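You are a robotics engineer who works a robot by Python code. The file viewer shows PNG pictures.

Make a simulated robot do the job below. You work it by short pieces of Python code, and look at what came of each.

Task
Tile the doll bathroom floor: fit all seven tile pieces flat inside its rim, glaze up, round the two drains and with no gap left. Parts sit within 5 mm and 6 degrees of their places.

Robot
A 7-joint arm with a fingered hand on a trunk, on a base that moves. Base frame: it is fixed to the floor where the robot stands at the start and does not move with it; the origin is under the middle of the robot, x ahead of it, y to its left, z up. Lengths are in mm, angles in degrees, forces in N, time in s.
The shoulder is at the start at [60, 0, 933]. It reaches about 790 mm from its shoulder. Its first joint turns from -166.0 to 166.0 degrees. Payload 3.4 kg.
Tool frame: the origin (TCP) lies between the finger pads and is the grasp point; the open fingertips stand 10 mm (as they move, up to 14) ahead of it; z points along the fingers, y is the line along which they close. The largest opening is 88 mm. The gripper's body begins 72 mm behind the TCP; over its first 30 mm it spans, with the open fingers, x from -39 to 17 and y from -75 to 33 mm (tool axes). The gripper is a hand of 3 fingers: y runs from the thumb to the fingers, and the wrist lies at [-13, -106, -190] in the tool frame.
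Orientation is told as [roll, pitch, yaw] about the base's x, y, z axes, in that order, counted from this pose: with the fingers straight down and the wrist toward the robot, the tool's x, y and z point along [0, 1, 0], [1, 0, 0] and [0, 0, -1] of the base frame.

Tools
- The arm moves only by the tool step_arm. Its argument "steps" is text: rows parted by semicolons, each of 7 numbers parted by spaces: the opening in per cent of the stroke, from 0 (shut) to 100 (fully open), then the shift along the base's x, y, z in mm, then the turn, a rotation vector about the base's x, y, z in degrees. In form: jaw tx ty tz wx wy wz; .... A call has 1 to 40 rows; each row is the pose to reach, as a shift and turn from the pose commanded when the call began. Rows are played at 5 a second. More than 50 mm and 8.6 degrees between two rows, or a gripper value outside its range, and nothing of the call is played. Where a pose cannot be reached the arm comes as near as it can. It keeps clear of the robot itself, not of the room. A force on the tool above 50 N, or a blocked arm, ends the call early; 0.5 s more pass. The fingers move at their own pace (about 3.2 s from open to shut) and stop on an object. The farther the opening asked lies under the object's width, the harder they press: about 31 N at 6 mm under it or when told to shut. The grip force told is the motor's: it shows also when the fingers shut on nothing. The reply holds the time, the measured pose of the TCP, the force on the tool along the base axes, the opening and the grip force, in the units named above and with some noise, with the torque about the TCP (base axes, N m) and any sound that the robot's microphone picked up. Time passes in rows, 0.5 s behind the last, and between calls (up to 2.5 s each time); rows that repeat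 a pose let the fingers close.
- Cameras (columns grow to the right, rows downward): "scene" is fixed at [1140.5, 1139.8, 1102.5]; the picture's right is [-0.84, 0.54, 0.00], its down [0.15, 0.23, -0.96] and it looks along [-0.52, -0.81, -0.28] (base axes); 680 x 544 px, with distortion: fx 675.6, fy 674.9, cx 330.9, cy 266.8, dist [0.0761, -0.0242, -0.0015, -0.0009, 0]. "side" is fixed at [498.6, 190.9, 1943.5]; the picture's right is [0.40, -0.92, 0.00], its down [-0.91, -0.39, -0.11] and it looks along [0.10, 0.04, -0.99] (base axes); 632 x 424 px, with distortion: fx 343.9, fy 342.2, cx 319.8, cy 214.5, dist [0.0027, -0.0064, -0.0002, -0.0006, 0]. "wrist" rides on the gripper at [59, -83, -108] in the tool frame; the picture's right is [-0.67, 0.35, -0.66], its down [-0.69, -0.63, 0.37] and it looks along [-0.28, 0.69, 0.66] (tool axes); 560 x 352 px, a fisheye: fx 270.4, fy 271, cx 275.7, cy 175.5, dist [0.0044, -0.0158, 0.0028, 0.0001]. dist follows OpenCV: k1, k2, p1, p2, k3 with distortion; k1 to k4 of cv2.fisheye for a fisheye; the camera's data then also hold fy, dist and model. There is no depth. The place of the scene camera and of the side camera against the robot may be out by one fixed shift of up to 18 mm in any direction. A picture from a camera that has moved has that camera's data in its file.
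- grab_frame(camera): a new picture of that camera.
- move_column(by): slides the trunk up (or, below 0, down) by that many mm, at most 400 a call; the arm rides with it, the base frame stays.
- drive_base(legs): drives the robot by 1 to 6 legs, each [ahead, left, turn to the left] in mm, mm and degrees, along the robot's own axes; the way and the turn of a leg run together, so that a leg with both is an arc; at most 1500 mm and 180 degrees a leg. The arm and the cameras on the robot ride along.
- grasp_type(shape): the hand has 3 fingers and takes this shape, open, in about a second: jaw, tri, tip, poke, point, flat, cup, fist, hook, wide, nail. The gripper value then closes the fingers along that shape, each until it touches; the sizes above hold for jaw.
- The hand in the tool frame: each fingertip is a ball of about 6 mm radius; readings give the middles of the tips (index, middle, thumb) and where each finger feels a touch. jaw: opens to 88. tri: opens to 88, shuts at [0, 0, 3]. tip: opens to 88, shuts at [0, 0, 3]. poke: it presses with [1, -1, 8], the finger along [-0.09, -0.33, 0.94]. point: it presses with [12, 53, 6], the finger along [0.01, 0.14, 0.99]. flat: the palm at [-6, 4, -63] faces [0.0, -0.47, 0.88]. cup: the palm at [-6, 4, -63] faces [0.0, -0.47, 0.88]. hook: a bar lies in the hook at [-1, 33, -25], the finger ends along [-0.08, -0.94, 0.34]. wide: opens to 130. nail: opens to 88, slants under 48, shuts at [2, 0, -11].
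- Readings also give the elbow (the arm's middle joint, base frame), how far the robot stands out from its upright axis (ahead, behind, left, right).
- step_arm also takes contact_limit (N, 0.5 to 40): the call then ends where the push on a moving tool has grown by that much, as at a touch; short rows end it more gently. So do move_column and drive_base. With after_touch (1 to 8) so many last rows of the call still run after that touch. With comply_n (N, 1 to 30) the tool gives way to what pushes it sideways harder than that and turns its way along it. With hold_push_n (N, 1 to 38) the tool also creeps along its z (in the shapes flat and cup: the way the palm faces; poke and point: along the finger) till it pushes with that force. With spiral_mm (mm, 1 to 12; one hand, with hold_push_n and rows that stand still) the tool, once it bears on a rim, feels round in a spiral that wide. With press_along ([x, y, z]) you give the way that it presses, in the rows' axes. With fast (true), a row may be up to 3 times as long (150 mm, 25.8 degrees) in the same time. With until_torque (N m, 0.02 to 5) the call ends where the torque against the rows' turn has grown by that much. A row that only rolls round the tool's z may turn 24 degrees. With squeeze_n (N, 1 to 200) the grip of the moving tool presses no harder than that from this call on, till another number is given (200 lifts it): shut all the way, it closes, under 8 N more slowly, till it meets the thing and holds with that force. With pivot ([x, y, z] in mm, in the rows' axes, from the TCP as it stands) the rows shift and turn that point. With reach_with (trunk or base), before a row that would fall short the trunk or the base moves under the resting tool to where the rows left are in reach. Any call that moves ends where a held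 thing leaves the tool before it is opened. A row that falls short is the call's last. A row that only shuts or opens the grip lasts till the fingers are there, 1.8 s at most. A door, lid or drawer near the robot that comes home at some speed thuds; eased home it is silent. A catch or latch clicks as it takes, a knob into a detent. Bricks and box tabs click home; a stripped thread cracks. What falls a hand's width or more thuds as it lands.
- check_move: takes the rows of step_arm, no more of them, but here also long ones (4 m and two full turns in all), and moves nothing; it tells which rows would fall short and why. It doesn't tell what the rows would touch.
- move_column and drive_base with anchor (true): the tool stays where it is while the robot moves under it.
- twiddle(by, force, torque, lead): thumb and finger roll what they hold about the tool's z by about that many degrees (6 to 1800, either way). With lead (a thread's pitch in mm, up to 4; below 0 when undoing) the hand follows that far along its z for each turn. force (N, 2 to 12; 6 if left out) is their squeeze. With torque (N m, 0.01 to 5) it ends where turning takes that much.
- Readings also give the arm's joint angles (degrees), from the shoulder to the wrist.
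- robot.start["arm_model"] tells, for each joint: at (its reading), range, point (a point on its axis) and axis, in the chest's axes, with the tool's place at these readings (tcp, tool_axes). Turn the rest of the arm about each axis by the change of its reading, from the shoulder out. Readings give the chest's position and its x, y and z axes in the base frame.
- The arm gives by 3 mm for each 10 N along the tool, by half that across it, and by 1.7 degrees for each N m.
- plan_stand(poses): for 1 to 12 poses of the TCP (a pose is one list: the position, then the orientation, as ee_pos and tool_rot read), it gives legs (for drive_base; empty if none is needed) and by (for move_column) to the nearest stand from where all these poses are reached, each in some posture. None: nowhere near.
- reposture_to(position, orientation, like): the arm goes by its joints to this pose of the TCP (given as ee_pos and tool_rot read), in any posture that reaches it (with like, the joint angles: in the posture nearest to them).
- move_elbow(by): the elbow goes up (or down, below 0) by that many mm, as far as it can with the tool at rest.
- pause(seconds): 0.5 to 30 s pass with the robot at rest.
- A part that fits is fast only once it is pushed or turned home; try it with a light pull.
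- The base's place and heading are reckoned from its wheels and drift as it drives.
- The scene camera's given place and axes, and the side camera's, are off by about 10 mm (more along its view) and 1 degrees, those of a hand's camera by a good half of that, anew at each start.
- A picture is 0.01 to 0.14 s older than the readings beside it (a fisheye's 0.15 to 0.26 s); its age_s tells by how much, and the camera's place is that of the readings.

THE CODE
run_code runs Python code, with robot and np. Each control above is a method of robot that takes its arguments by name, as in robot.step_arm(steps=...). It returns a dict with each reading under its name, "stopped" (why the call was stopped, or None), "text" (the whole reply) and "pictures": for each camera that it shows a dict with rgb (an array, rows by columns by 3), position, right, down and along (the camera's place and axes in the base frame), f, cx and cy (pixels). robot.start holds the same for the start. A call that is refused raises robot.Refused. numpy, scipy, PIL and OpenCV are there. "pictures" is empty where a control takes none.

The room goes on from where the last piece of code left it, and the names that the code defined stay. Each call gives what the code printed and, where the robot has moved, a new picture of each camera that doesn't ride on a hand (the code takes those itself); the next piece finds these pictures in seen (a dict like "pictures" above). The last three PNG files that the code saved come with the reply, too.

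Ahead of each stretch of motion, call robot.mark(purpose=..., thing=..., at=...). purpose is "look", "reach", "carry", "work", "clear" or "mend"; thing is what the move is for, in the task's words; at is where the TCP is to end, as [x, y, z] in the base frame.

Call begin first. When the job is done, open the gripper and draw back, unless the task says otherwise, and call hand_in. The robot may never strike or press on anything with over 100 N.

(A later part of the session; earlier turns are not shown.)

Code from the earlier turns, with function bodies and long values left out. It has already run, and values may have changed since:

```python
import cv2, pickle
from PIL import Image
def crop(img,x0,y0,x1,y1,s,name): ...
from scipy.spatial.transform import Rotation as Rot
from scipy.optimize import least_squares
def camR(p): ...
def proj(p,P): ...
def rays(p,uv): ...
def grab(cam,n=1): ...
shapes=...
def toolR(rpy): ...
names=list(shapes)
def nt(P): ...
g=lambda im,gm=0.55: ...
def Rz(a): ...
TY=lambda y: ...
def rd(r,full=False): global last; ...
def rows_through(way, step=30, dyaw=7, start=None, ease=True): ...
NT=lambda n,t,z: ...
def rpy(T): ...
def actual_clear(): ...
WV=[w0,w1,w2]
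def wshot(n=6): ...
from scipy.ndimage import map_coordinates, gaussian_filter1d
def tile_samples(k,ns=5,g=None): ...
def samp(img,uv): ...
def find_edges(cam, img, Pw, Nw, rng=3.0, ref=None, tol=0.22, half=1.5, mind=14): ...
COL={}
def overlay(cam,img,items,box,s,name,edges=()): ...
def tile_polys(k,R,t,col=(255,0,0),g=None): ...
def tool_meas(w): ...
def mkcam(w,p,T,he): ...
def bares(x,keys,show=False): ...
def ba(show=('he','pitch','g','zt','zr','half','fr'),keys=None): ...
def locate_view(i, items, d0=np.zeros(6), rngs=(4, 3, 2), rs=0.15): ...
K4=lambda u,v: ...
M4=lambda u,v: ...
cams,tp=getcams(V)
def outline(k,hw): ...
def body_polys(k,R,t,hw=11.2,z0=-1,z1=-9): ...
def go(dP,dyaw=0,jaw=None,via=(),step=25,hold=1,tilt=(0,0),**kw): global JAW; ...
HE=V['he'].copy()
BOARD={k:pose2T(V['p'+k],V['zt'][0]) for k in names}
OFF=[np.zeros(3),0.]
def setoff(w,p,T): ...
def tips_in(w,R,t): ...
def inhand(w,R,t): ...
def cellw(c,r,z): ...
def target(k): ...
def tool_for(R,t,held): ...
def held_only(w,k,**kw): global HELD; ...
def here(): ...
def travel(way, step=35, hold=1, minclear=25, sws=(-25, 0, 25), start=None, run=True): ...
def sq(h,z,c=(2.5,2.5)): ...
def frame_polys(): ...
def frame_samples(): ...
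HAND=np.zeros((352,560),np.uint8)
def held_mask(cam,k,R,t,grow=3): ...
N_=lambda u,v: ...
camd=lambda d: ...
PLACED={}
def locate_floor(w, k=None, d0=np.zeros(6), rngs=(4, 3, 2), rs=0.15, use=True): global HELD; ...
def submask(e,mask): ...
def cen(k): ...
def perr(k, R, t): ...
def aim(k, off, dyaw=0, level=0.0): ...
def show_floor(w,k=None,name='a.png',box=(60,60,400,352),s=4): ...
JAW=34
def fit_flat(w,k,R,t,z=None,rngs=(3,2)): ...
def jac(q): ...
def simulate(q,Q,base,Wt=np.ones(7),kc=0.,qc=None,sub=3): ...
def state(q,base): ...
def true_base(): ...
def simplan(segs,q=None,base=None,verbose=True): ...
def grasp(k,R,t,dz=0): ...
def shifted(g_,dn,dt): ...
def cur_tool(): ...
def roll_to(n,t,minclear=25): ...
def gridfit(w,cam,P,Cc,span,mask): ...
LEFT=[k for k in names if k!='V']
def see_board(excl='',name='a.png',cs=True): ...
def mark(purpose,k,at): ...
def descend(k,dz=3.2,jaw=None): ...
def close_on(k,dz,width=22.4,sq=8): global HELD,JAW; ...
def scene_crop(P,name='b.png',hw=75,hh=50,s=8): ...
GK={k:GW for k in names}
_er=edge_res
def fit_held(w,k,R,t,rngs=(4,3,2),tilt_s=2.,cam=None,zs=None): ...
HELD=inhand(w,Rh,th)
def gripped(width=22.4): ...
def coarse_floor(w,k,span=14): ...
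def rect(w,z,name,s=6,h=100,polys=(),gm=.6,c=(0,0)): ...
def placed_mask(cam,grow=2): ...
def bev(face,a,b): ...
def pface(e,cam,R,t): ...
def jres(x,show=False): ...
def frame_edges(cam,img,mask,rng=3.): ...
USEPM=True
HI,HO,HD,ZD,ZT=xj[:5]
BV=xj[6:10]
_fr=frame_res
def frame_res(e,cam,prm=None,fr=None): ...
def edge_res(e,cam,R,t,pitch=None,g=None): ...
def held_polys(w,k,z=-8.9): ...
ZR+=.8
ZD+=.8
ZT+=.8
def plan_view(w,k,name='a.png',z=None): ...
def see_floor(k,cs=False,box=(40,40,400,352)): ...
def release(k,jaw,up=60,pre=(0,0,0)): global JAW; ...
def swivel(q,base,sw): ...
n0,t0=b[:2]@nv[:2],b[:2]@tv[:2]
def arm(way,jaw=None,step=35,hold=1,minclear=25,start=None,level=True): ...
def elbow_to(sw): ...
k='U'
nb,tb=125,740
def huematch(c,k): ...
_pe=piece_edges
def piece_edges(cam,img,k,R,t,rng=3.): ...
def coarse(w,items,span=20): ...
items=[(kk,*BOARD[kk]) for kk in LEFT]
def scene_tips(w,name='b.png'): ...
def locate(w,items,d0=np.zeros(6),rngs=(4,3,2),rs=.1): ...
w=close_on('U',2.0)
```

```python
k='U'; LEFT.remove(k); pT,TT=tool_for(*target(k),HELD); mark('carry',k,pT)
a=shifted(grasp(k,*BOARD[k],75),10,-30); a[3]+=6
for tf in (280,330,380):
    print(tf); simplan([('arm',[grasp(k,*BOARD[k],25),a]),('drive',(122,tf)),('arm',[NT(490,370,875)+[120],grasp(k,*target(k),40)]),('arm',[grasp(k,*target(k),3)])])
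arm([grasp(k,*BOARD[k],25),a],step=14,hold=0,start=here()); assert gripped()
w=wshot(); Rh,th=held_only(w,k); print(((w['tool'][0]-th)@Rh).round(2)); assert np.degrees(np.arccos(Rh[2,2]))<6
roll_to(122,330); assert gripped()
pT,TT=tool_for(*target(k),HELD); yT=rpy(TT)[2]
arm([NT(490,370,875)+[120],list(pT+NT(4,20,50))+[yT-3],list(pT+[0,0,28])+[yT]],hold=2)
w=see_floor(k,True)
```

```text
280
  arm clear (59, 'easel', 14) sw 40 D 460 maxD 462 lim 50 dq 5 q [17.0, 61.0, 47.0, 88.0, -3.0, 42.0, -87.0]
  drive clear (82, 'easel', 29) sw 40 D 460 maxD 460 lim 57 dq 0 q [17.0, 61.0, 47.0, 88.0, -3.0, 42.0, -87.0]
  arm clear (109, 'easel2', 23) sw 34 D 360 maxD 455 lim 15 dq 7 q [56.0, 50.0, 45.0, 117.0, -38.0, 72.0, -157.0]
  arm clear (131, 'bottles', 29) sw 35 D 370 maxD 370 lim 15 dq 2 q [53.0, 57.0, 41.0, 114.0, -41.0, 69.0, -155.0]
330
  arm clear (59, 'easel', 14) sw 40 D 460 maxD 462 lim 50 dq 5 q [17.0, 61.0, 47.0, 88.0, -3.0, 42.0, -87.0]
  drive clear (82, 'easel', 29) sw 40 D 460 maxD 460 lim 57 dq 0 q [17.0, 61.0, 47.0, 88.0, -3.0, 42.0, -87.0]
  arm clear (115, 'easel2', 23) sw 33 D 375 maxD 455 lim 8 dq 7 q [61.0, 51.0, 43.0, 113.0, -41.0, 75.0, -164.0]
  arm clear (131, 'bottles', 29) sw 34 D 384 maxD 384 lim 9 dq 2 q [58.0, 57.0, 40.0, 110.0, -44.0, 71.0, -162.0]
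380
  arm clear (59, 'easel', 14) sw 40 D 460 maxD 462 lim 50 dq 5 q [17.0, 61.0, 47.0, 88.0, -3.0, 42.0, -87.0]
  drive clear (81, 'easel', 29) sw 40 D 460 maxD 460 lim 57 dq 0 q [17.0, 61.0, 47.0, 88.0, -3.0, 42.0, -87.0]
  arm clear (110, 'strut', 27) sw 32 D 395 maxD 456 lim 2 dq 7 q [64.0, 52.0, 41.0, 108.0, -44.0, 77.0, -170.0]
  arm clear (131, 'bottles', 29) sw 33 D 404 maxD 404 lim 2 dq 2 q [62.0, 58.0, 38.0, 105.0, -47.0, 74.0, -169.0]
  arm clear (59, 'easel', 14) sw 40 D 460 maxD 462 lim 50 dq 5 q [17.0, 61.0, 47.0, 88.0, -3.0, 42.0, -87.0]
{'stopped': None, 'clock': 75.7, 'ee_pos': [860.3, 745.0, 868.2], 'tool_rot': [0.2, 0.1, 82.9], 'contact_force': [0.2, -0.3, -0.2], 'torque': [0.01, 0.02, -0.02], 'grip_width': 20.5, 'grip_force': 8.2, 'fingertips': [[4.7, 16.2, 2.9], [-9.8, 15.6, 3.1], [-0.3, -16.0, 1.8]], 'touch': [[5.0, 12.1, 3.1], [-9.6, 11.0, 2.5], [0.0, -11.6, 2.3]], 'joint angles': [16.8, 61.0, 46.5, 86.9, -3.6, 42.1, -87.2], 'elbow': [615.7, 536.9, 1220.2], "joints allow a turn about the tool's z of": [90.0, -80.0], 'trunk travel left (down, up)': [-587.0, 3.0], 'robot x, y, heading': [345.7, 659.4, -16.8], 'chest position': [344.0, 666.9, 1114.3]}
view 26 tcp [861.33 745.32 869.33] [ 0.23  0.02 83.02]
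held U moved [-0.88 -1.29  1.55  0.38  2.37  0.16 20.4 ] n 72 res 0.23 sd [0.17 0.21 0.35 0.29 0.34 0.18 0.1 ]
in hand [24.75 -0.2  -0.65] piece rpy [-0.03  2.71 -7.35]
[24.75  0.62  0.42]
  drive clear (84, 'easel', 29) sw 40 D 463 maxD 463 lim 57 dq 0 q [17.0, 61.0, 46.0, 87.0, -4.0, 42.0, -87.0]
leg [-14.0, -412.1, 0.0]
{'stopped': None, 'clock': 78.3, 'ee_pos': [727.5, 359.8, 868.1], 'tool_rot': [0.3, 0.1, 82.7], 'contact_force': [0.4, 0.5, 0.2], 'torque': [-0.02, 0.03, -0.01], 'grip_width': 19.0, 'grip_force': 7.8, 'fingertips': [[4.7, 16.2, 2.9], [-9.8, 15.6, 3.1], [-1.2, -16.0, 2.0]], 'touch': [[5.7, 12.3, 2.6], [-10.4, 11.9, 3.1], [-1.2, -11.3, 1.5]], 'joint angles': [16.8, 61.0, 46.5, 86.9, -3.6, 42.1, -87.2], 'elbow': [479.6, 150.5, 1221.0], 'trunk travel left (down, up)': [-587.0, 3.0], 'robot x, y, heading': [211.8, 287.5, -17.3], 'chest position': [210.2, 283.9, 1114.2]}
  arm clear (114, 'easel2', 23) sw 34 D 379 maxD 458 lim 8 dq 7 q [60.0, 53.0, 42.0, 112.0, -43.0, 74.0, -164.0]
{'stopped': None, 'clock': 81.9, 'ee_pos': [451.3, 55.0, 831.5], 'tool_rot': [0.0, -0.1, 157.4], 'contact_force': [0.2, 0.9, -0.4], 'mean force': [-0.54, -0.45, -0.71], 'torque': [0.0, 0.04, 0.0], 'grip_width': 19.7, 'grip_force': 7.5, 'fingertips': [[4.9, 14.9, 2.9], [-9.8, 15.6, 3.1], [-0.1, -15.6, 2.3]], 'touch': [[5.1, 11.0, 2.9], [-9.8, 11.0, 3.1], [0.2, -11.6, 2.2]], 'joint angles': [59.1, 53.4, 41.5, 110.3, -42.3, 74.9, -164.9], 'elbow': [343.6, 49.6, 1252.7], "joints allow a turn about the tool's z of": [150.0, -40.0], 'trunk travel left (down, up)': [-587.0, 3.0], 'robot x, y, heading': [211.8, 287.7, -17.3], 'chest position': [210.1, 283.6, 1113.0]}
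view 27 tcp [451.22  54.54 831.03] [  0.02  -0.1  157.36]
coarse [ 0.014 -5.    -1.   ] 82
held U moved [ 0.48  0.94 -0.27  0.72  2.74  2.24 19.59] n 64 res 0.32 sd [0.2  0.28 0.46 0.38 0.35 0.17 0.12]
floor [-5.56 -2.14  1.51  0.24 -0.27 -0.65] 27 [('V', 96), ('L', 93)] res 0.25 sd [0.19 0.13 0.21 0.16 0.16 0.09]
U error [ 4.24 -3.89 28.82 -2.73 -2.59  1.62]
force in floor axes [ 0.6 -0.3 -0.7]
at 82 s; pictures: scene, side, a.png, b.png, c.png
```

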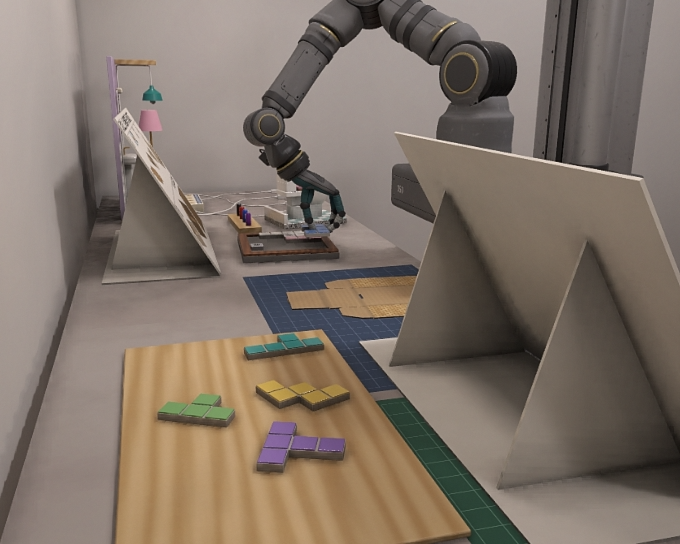

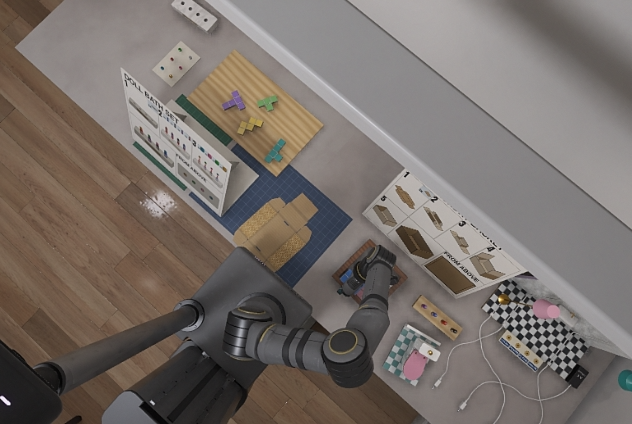

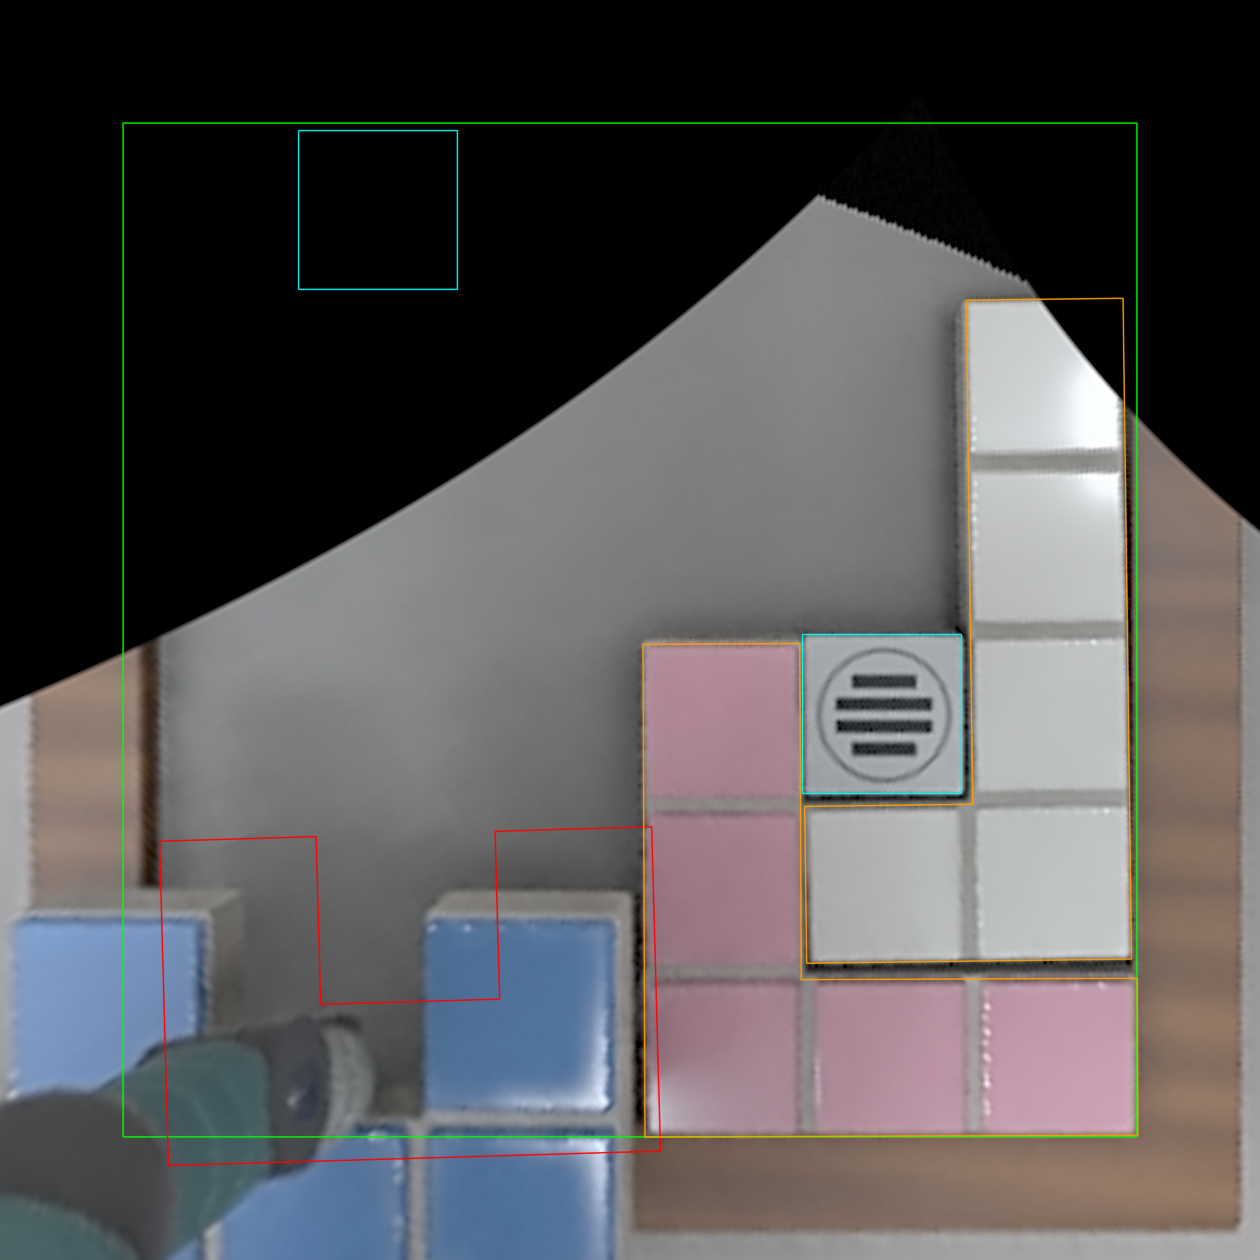

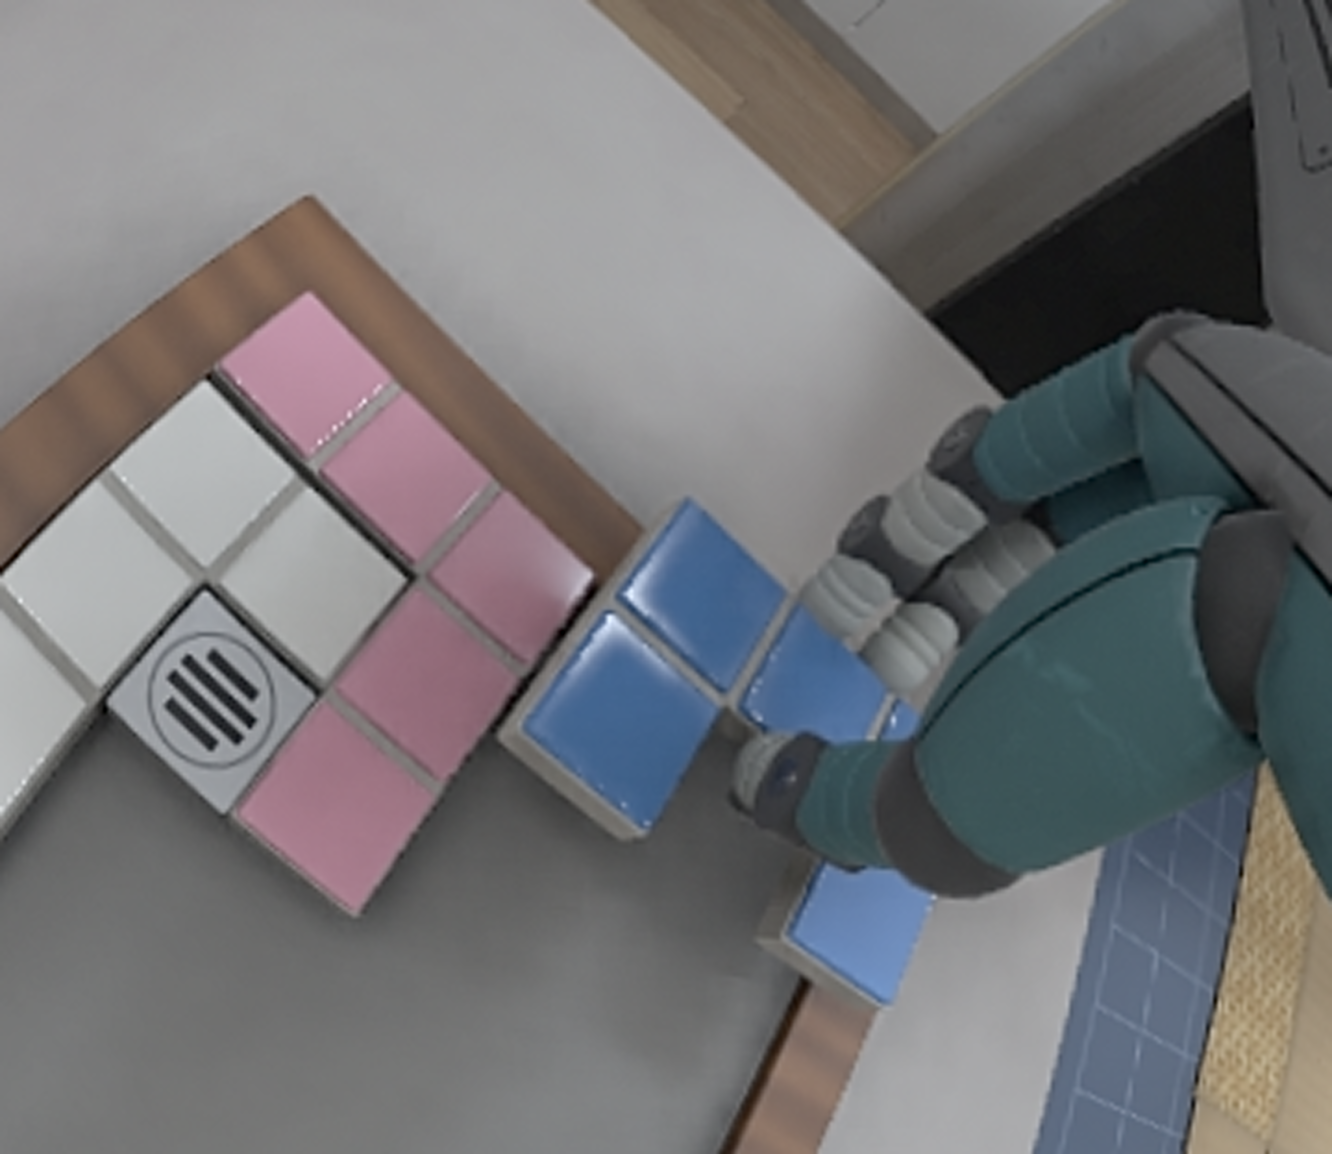

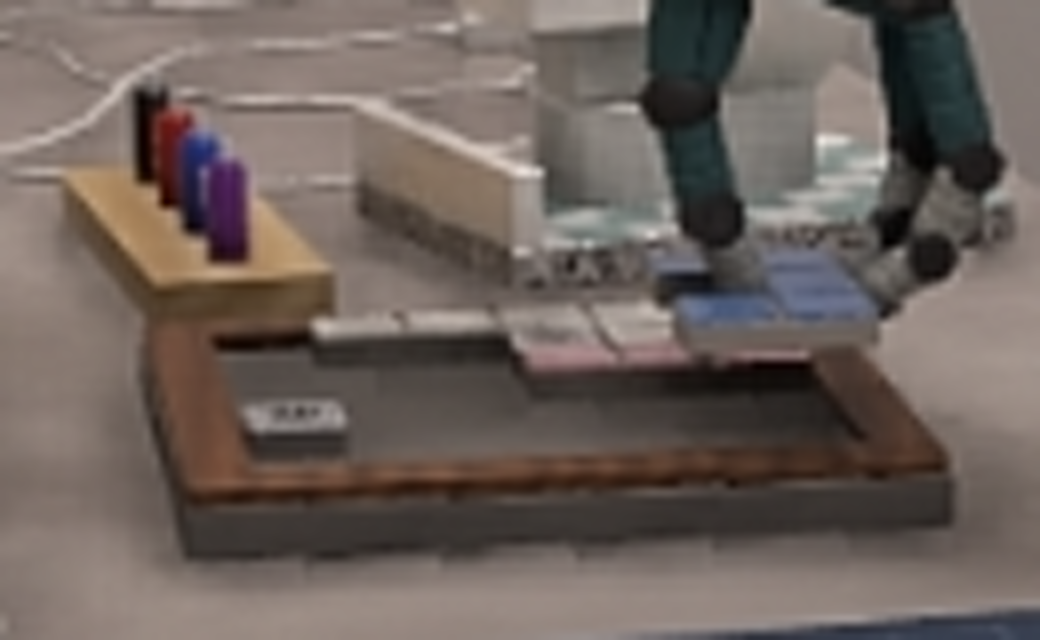

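```python
_pe2=piece_edges
def piece_edges(cam,img,k,R,t,rng=3.):
    if cam['model']!='fisheye' or k=='L' or not CHROMA: return _pe2(cam,img,k,R,t,rng)
    sm=tile_samples(k,7,21.7); Pw=sm[:,:3]@R.T+t; Nw=sm[:,3:6]@R.T; Tw=np.cross(Nw,[0,0,1.]); ok=np.ones(len(sm),bool)
    for a,b in ((3,-1.2),(3,1.2)): ok&=huematch(samp(img,proj(cam,Pw-Nw*a+Tw*b)),k)
    u0=proj(cam,Pw); ok&=(u0[:,0]>4)&(u0[:,0]<555)&(u0[:,1]>4)&(u0[:,1]<347)
    if k=='Y': u=u0.round().astype(int); ok&=PALM[u[:,1].clip(0,351),u[:,0].clip(0,559)]==0
    if ok.sum()<8: return None
    sm,Pw,Nw,Tw,u0=sm[ok],Pw[ok],Nw[ok],Tw[ok],u0[ok]; ut=proj(cam,Pw+Tw)-u0; un=proj(cam,Pw+Nw)-u0
    nn=np.c_[-ut[:,1],ut[:,0]]; nn/=np.linalg.norm(nn,axis=1)[:,None]; sc=(nn*un).sum(1); nn*=np.sign(sc)[:,None]; sc=np.abs(sc)
    ss=np.arange(-rng-1,rng+1.01,.1); vr=COL[k]-COL[k].mean(); vr/=np.linalg.norm(vr)
    f=(sum(samp(img,u0[:,None]+ss[None,:,None]*nn[:,None]+ut[:,None]*a) for a in np.linspace(-1.2,1.2,5))/5)@vr
    gq=-gaussian_filter1d(f,5,order=1,mode='nearest',axis=1)*10; idx=[];uv=[]
    for i in range(len(sm)):
        j=10+np.argmax(gq[i,10:-10])
        if gq[i,j]<4 or j in(10,len(ss)-11): continue
        a=np.clip(gq[i,j-10:j+11]-gq[i,j]*.5,0,None); idx.append(i); uv.append(u0[i]+(a@ss[j-10:j+11]/a.sum())*nn[i])
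    if len(idx)<8: return None
    uv=np.array(uv); return dict(k=k,sm=sm[idx],uv=uv,sc=sc[idx],rc=rays(cam,uv)@camR(cam).T,ref=np.median(samp(img,proj(cam,Pw-Nw*5)),0),chroma=True)
PALM=np.zeros((352,560),np.uint8)
cv2.fillPoly(PALM,[(np.array([(905,303),(860,315),(765,355),(790,460),(730,520),(705,590),(665,595),(650,650),(680,705),(770,720),(950,625),(1050,810),(1055,880),(1400,880),(1400,365),(1330,370),(1200,460),(1040,340)])/2.5).astype(np.int32)],1)
CB=[.8,.4]
def edge_res(e,cam,R,t,pitch=None,g=None):
    a,b=CB if e.get('chroma') else BV[2:]
    return _er(e,cam,R,t,pitch,g or GK[e['k']])-bev(pface(e,cam,R,t),a,b)*e['sc']
CHROMA=True
for i,kk,P in [(23,'U',BOARD),(24,'U',BOARD),(25,'U',BOARD),(4,'V',BOARD),(6,'V',BOARD),(6,'t',BOARD),(14,'T',BOARD),(21,'V',PLACED),(27,'V',PLACED)]: print(i,end=' '); fit_held(WV[i],kk,*P[kk])
w=WV[27]; Rh,th=fit_held(w,'U',*w['held'],tilt_s=5); print(perr('U',Rh,th),((w['tool'][0]-th)@Rh).round(2))
overlay(w['cam'],g(w['f32'],.8),[((outline('U',11.2)+[0,0,z])@Rh.T+th,(255,0,0)) for z in(-.9,-8.9)],(165,165,305,320),8,'a.png',[w['eh']])
```

```text
23 held U moved [-0.37 -0.4   1.53  0.63  0.99  0.32 21.66] n 133 res 0.11 sd [0.12 0.12 0.4  0.36 0.42 0.15 0.07]
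24 held U moved [-0.44 -0.43  0.91  0.01  0.82  0.09 21.72] n 100 res 0.1 sd [0.15 0.16 0.28 0.21 0.26 0.12 0.06]
25 held U moved [-0.27  0.57  0.63 -0.09  0.75 -0.9  21.86] n 79 res 0.09 sd [0.13 0.14 0.24 0.25 0.29 0.13 0.07]
4 Traceback (most recent call last):
  File "code45", line 28, in <module>
    for i,kk,P in [(23,'U',BOARD),(24,'U',BOARD),(25,'U',BOARD),(4,'V',BOARD),(6,'V',BOARD),(6,'t',BOARD),(14,'T',BOARD),(21,'V',PLACED),(27,'V',PLACED)]: print(i,end=' '); fit_held(WV[i],kk,*P[kk])
                                                                                                                                                                             ~~~~~~~~^^^^^^^^^^^^^^^^^
  File "code32", line 6, in fit_held
    cam=cam or w['cam']; c=cen(k); d=np.r_[np.zeros(6),GK[k]]; gp=np.r_[GRIP[k][0],0] if k in GRIP else c
               ~^^^^^^^
KeyError: 'cam'
at 82 s; pictures: none, as the robot has not moved
```

```python
for kk in names:
    if kk!='L': GK[kk]=21.7
for i,kk,P in [(6,'V',BOARD),(6,'t',BOARD),(6,'W',BOARD),(14,'T',BOARD),(21,'V',PLACED),(22,'V',PLACED),(27,'V',PLACED)]:
    print(i,end=' ')
    try: fit_held(WV[i],kk,*P[kk])
    except Exception as ex: print(ex)
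w=WV[27]; Rh,th=fit_held(w,'U',*w['held'],tilt_s=5); print(perr('U',Rh,th),((w['tool'][0]-th)@Rh).round(2))
overlay(w['cam'],g(w['f32'],.8),[((outline('U',11.2)+[0,0,z])@Rh.T+th,(255,0,0)) for z in(-.9,-8.9)],(165,165,305,320),8,'a.png',[w['eh']])
```

```text
6 held V moved [ 0.4  -0.24 -0.46  0.45  0.03 -0.11 21.93] n 109 res 0.06 sd [0.15 0.07 0.24 0.24 0.23 0.08 0.05]
6 held t moved [ 0.71  0.27 -0.7   0.58 -0.62  0.07 21.83] n 112 res 0.11 sd [0.2  0.1  0.24 0.19 0.2  0.14 0.06]
6 held W moved [ 0.17  0.64 -1.06  1.06  0.32  0.01 22.14] n 36 res 0.04 sd [0.12 0.31 0.93 0.7  1.19 0.2  0.15]
14 held T moved [ 0.13  0.18  0.55 -0.91  0.32  0.02 21.76] n 112 res 0.09 sd [0.05 0.05 0.26 0.61 0.68 0.1  0.06]
21 held V moved [ 0.33  0.28 -0.42  0.51 -0.1  -0.11 21.56] n 140 res 0.1 sd [0.08 0.22 0.25 0.18 0.17 0.11 0.06]
22 held V moved [ 0.21 -0.22  0.01  0.81  0.4   0.12 21.58] n 140 res 0.15 sd [0.09 0.26 0.44 0.3  0.31 0.13 0.07]
27 held V moved [ 0.15 -0.04 -0.37  0.09  0.   -0.21 21.77] n 131 res 0.06 sd [0.08 0.05 0.22 0.29 0.31 0.08 0.05]
held U moved [-0.93  0.02 -1.08  0.46 -3.07 -1.41 21.91] n 97 res 0.08 sd [0.1  0.14 0.22 0.24 0.18 0.12 0.06]
[ 4.58 -4.76 27.74 -0.09 -0.97  0.2 ] [24.18 -0.17  1.72]
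at 82 s; pictures: a.png
```

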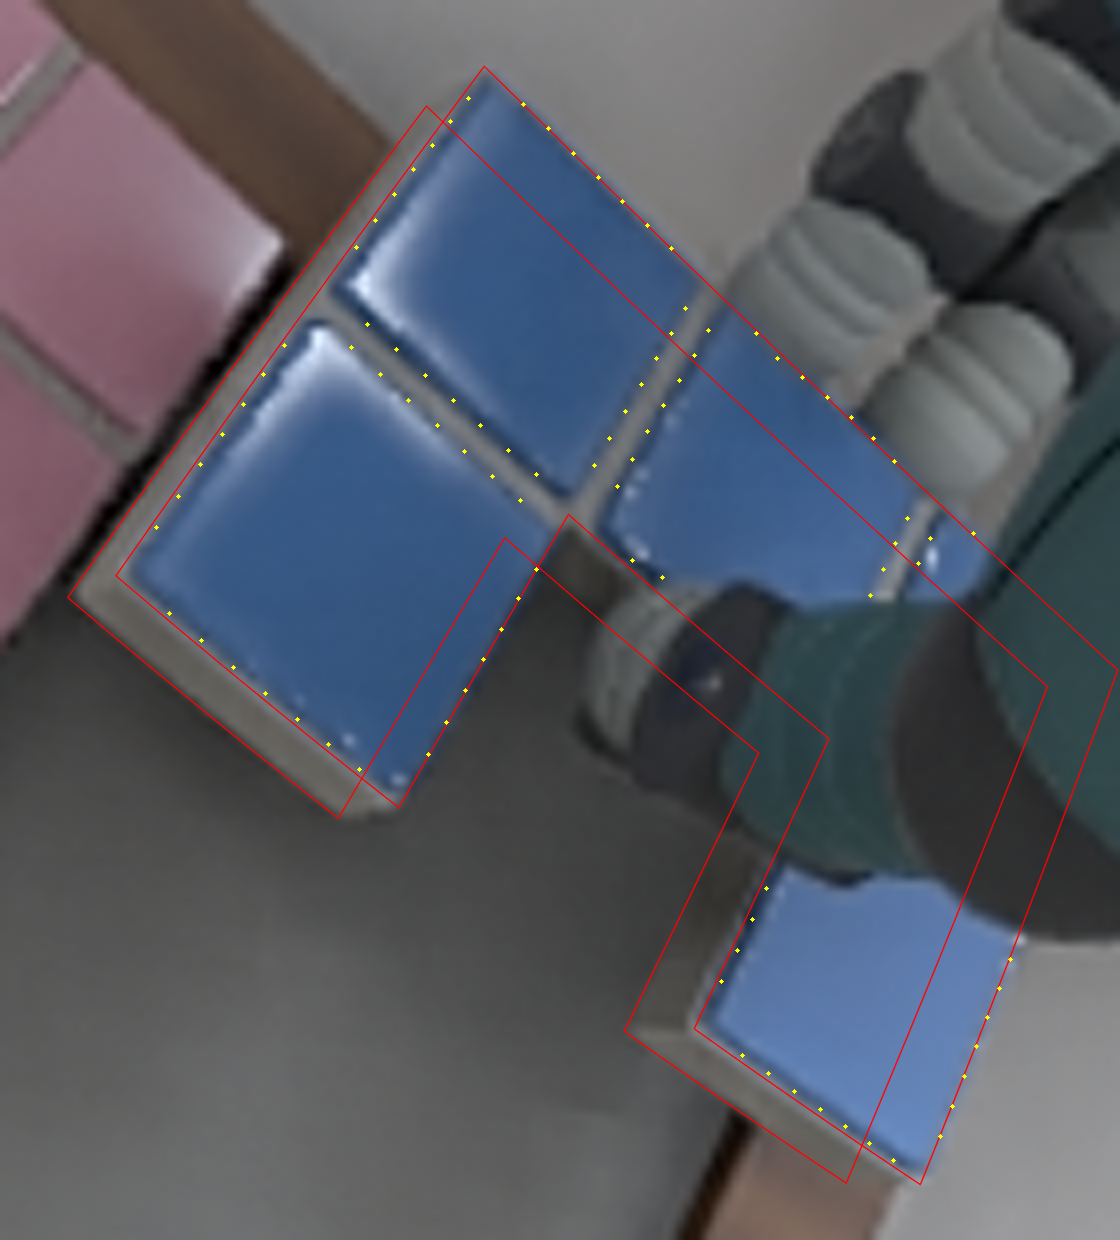

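```python
HELD=inhand(w,Rh,th); w['held']=(Rh,th)
def floor_fit(views,apply=True):
    # views: {index: pieces lying in place}
    global HI,HO,HD,ZD,ZT,BV,CB,USEPM
    ks=sorted({k for v in views.values() for k in v}); EF={};EP={}
    for i,v in views.items():
        w=WV[i]; USEPM=i>12; EF[i]=frame_edges(w['cam'],w['f32'],w['mask'],2.5); EP[i]=[]
        for k in v:
            e=piece_edges(w['cam'],w['f32'],k,*PLACED[k],2.5)
            if e: EP[i].append(submask(e,w['mask'] if i>12 else HAND*0))
    USEPM=True; n0=15+3*len(ks)
    def poses(x):
        out={}
        for j,k in enumerate(ks):
            d=x[15+3*j:18+3*j]; R,t=PLACED[k]; Rn=Rz(d[2])@R; tn=t+R@cen(k)+[d[0],d[1],0]-Rn@cen(k); tn[2]=x[4]; out[k]=(Rn,tn)
        return out
    def f(x,show=False):
        hi,ho,hd,zd,zt,gc,gl,a,b,a2,b2,a3,b3,rx,ry=x[:15]; P=poses(x); r=[[(a-.4)/.3,b/.3,(a2-.4)/.3,b2/.3,(a3-.7)/.3,(b3-.4)/.3]]
        for j,i in enumerate(views):
            d=x[n0+6*j:n0+6+6*j]; w=WV[i]; p,T=w['tool']; T2=Rot.from_rotvec(np.radians(d[3:])).as_matrix()@T; cam=mkcam(w,p+d[:3],T2,HE); e=EF[i]; Tm=w.setdefault('tm',tool_meas(w))[1]
            r.append(((rpy(T2)-rpy(Tm))[:2]-[rx,ry])/.1)
            r.append((_fr(e,cam,[hi,ho,hd,ZR,zd])-np.where(e['sm'][:,7]<2,bev(e['face'],a,b),bev(e['face'],a2,b2))*e['sc'])/.25)
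            for ev in EP[i]:
                ch=ev.get('chroma'); r.append((_er(ev,cam,*P[ev['k']],g=gc if ch else gl)-bev(pface(ev,cam,*P[ev['k']]),*((a3,b3) if ch else (a2,b2)))*ev['sc'])/(.3 if ch else .6))
            if show: print(i,d.round(2),(p[2]+d[2]-w['tm'][0][2]).round(2))
        return np.concatenate(r)
    r=least_squares(f,np.r_[HI,HO,HD,ZD,ZT,21.7,21.3,BV,CB,0,0,np.zeros(3*len(ks)+6*len(views))],loss='soft_l1',max_nfev=15); x=r.x; f(x,True)
    print(x[:n0].round(2)); print(np.sqrt(np.diag(np.linalg.inv(r.jac.T@r.jac)))[:n0].round(2))
    if apply:
        PLACED.update(poses(x)); HI,HO,HD,ZD,ZT=x[:5]; BV=x[7:11]; CB=x[11:13]
        for k in names: GK[k]=x[6] if k=='L' else x[5]
        for k in ks: print(k,perr(k,*PLACED[k]))
floor_fit({9:'',10:'',12:'V',13:'V',18:'V',19:'V',21:'V',22:'VL',27:'VL'}); print(ZR)
locate_floor(WV[27],'U')
```

```text
9 [-0.97 -0.36  0.06 -0.03 -0.03 -0.02] 0.06
10 [-1.08 -0.35 -0.28  0.   -0.14 -0.08] -0.0
12 [-0.96 -0.4  -0.44  0.09 -0.16  0.01] -0.8
13 [-1.32 -0.5  -0.39  0.11 -0.25 -0.07] -1.93
18 [-1.25 -1.09  0.2  -0.07 -0.15 -0.13] -0.8
19 [ 0.11  0.23 -0.19 -0.04 -0.05 -0.01] 0.08
21 [ 0.09  0.   -0.15 -0.    0.02 -0.04] -0.32
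22 [ 0.09  0.35 -0.16 -0.1  -0.04 -0.04] -0.26
27 [ 0.12  0.28 -0.37 -0.14  0.06  0.11] 1.14
[ 72.27  88.92  11.22 802.24 803.07  21.66  21.1    0.39   0.2    0.29
   0.24   1.03   0.66  -0.18   0.05   0.28   0.32   0.3    0.4    0.13
  -0.08]
[0.05 0.06 0.06 0.21 0.22 0.04 0.1  0.27 0.38 0.24 0.24 0.25 0.15 0.05
 0.06 0.08 0.07 0.11 0.06 0.05 0.04]
L [-0.47  0.12  0.    0.    0.    1.03]
V [ 0.97 -0.82  0.    0.    0.    0.15]
798.3
held U moved [ 0.02 -0.02  0.23 -0.06 -0.03  0.01 21.86] n 97 res 0.08 sd [0.1  0.14 0.22 0.24 0.18 0.11 0.06]
floor [ 0.17  0.33  1.06  0.04 -0.17  0.09] 29 [('V', 122), ('L', 93)] res 0.04 sd [0.15 0.09 0.18 0.11 0.13 0.08]
U error [ 4.21 -4.7  27.75 -0.05 -1.23  0.29]
at 82 s; pictures: none, as the robot has not moved
```

```python
dP,dy,tl=aim('U',[.5,.2,11.5],level=.7); print(dP,dy,tl)
go(dP,dy,via=[list(dP*[.95,.95,.5])+[dy,JAW]],step=7,hold=2,tilt=tl)
w=see_floor('U')
```

```text
[  5.97234941   1.53541124 -16.24820357] -0.2932147006243084 [ 0.78023631 -0.36912235]
{'stopped': None, 'clock': 83.5, 'ee_pos': [457.4, 56.3, 816.0], 'tool_rot': [-0.5, -0.1, 156.9], 'contact_force': [-0.5, 0.3, -0.6], 'mean force': [0.0, 0.22, -0.74], 'torque': [0.02, -0.02, 0.05], 'grip_width': 19.7, 'grip_force': 8.1, 'fingertips': [[4.9, 14.9, 2.9], [-9.8, 15.6, 3.1], [-0.1, -15.6, 2.3]], 'touch': [[4.7, 11.4, 2.7], [-9.6, 11.2, 3.0], [0.6, -12.3, 2.2]], 'joint angles': [57.6, 56.4, 40.3, 108.2, -42.9, 73.9, -164.3], 'elbow': [346.7, 47.7, 1234.0], "joints allow a turn about the tool's z of": [170.0, -40.0], 'trunk travel left (down, up)': [-587.0, 3.0], 'robot x, y, heading': [211.8, 287.7, -17.3], 'chest position': [210.1, 283.6, 1113.0]}
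view 28 tcp [456.96  56.64 817.36] [ -0.39   0.03 156.94]
held U moved [ 0.02 -0.05  0.17 -0.06  0.05  0.08 21.84] n 97 res 0.07 sd [0.1  0.14 0.22 0.24 0.18 0.11 0.06]
floor [-0.54 -1.02 -0.5   0.03 -0.18  0.09] 32 [('V', 118), ('L', 89)] res 0.06 sd [0.13 0.06 0.12 0.09 0.11 0.07]
U error [ 1.57  0.04 11.78  0.02 -0.87  0.02]
force in floor axes [-0.2 -0.1 -0.7]
at 83 s; pictures: scene, side, a.png, b.png, c.png
```

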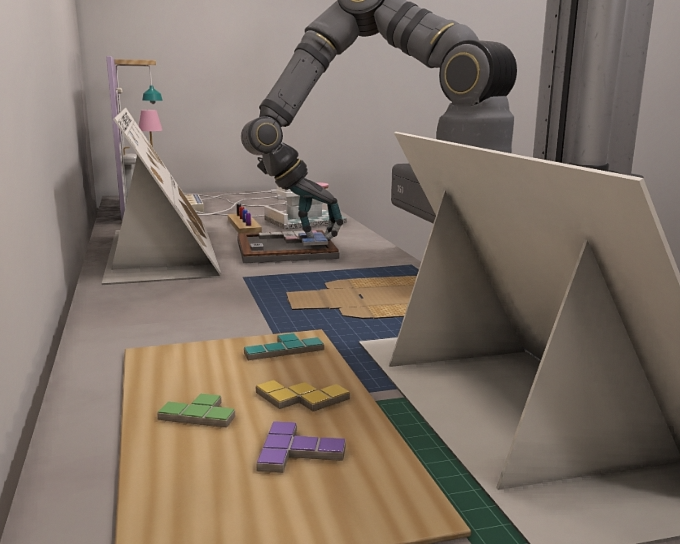

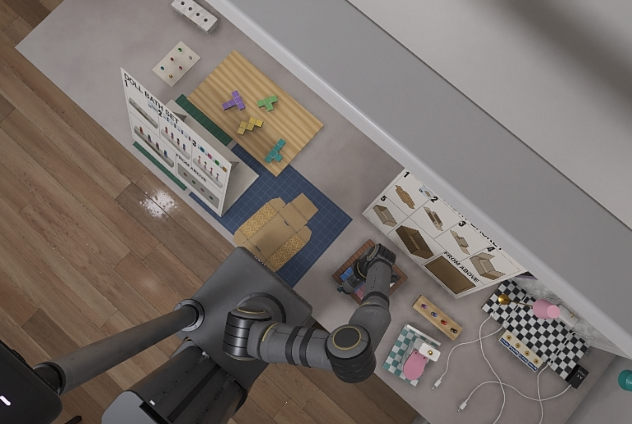

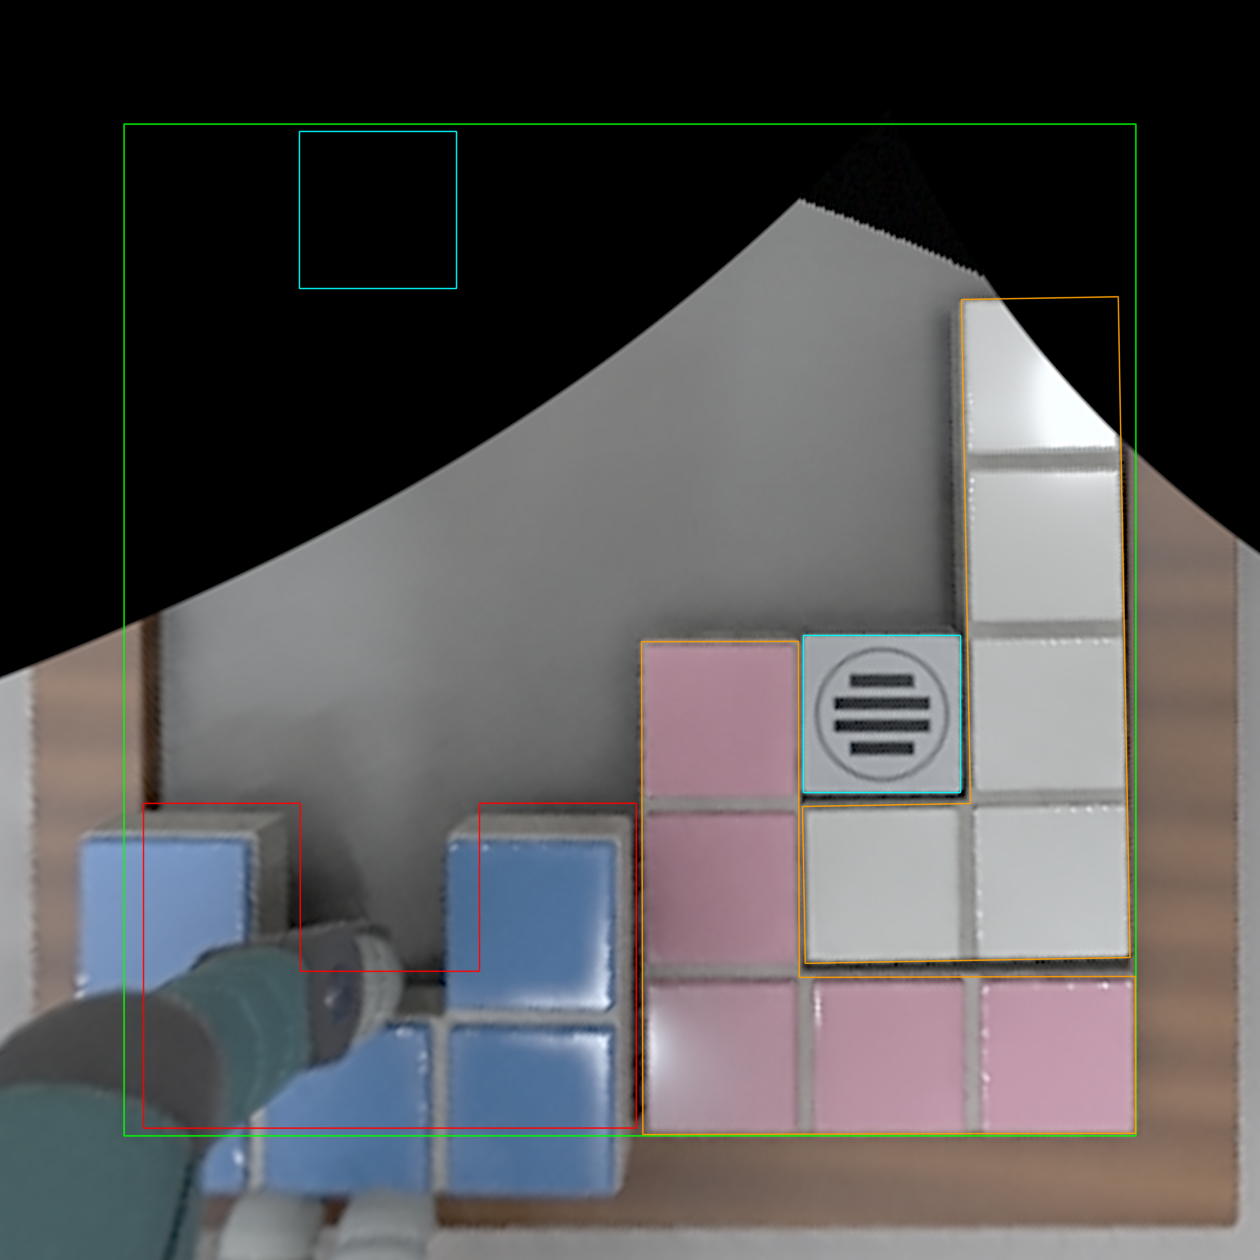

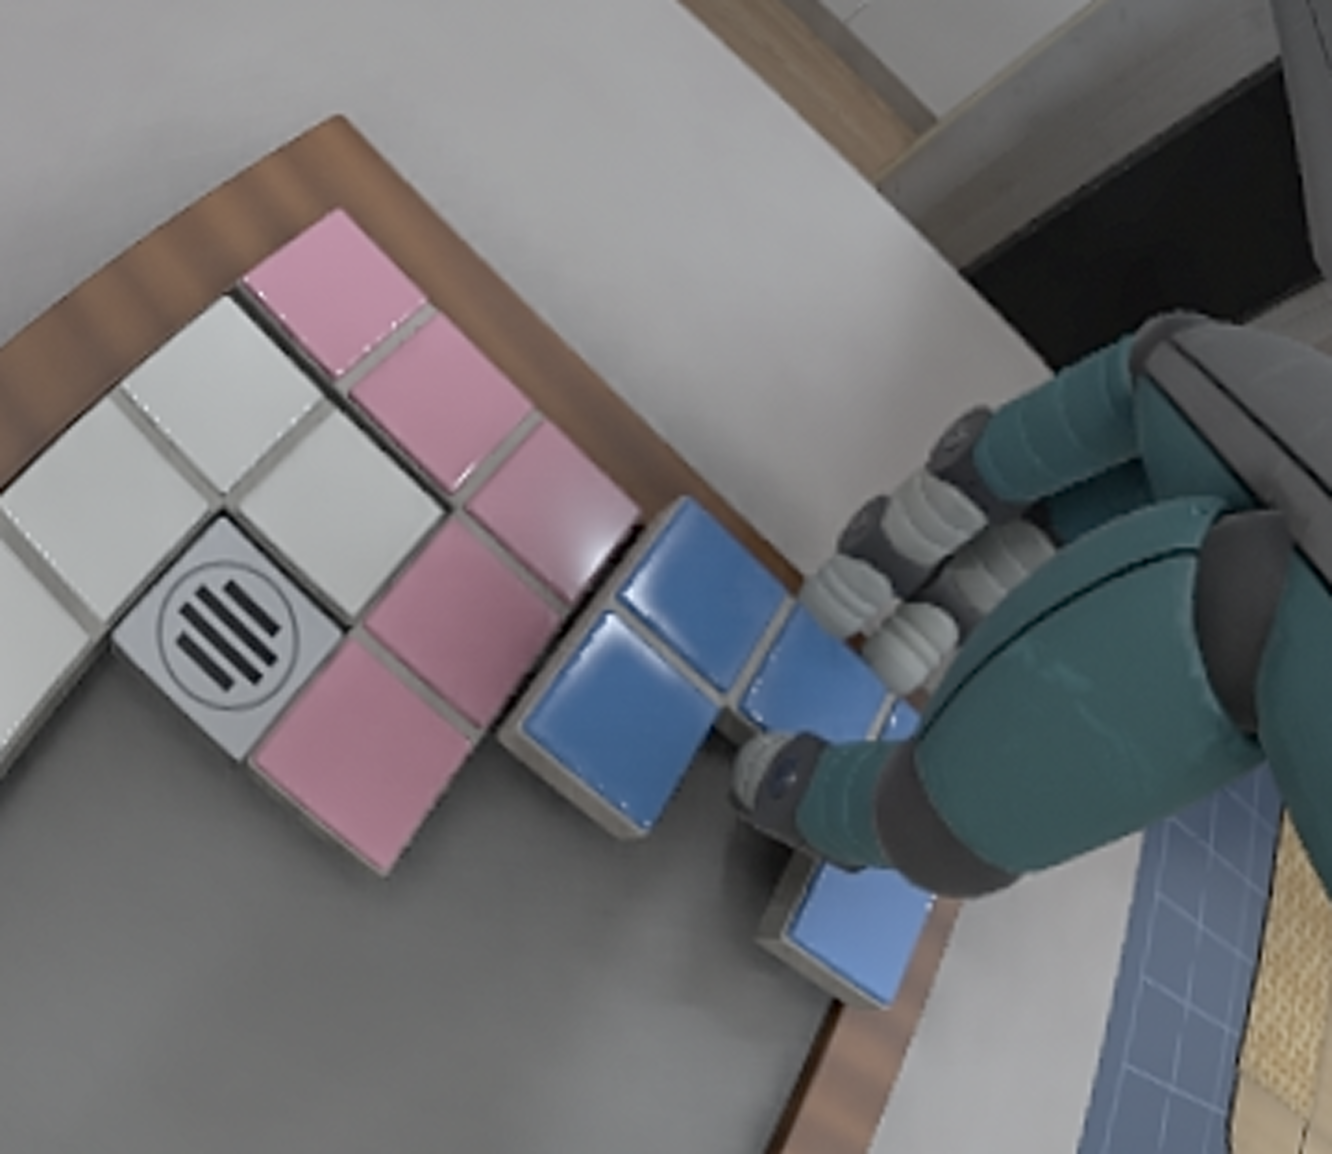

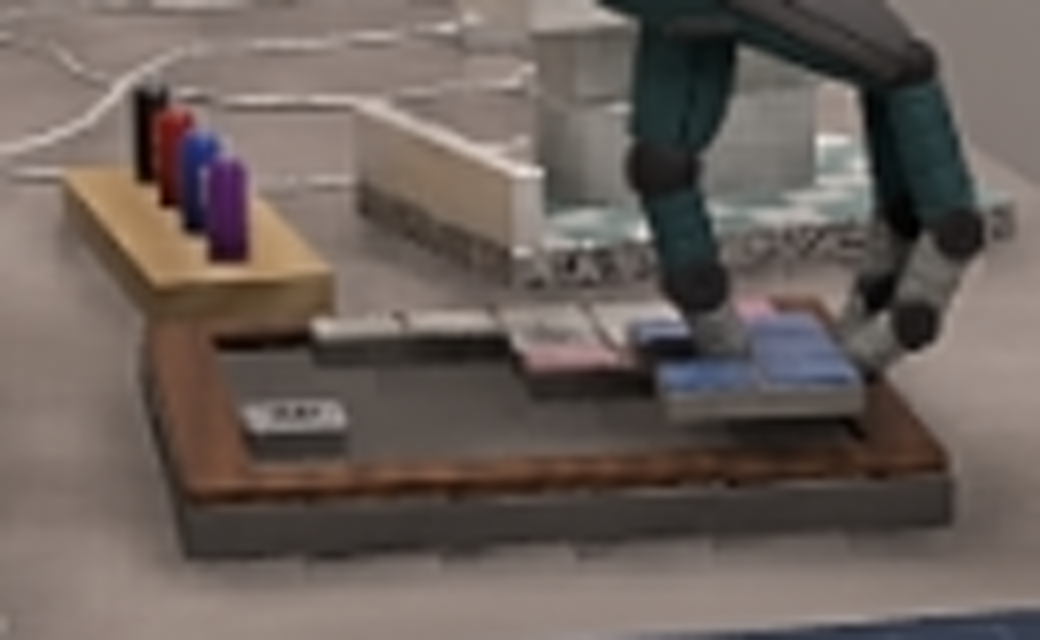

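```python
d1,dy,_=aim('U',[.2,.1,9.5]); d2,dy,_=aim('U',[.2,.1,2.0])
go(d2,0,via=[list(d1)+[0,JAW]],step=2.5,hold=2,contact_limit=3)
w=see_floor('U')
```

```text
{'stopped': "stopped in row 8: the force on the tool changed by as much as was asked; the commanded pose now lies on the row's line, as far along as the tool got", 'clock': 85.6, 'ee_pos': [457.3, 58.3, 809.2], 'tool_rot': [-0.4, -0.2, 156.9], 'contact_force': [0.3, -1.6, 1.4], 'torque': [0.01, 0.01, 0.01], 'grip_width': 19.6, 'grip_force': 8.0, 'fingertips': [[4.9, 14.9, 2.9], [-9.9, 15.3, 3.6], [-0.1, -15.6, 2.3]], 'touch': [[5.9, 12.0, 4.0], [-8.7, 11.1, 2.5], [0.0, -11.7, 1.9]], 'joint angles': [56.9, 57.6, 39.6, 107.7, -43.4, 73.2, -163.8], 'elbow': [353.2, 45.7, 1231.1], "joints allow a turn about the tool's z of": [170.0, -40.0], 'trunk travel left (down, up)': [-587.0, 3.0], 'robot x, y, heading': [211.8, 287.7, -17.3], 'chest position': [210.0, 283.6, 1113.0], 'stopped in row 8': "the force on the tool changed by as much as was asked; the commanded pose now lies on the row's line, as far along as the tool got"}
view 29 tcp [458.18  57.77 808.72] [ -0.44   0.03 156.9 ]
held U moved [ 0.17 -0.09 -0.1   0.81  0.3  -0.15 21.82] n 97 res 0.06 sd [0.1  0.14 0.22 0.24 0.18 0.11 0.06]
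floor [-0.08  0.51 -0.54  0.03 -0.12  0.05] 37 [('V', 131), ('L', 86)] res 0.08 sd [0.12 0.04 0.12 0.08 0.1  0.07]
U error [-0.51 -0.14  3.9  -0.68 -0.27 -0.1 ]
force in floor axes [1.4 0.9 1.4]
at 86 s; pictures: scene, side, a.png, b.png, c.png
```

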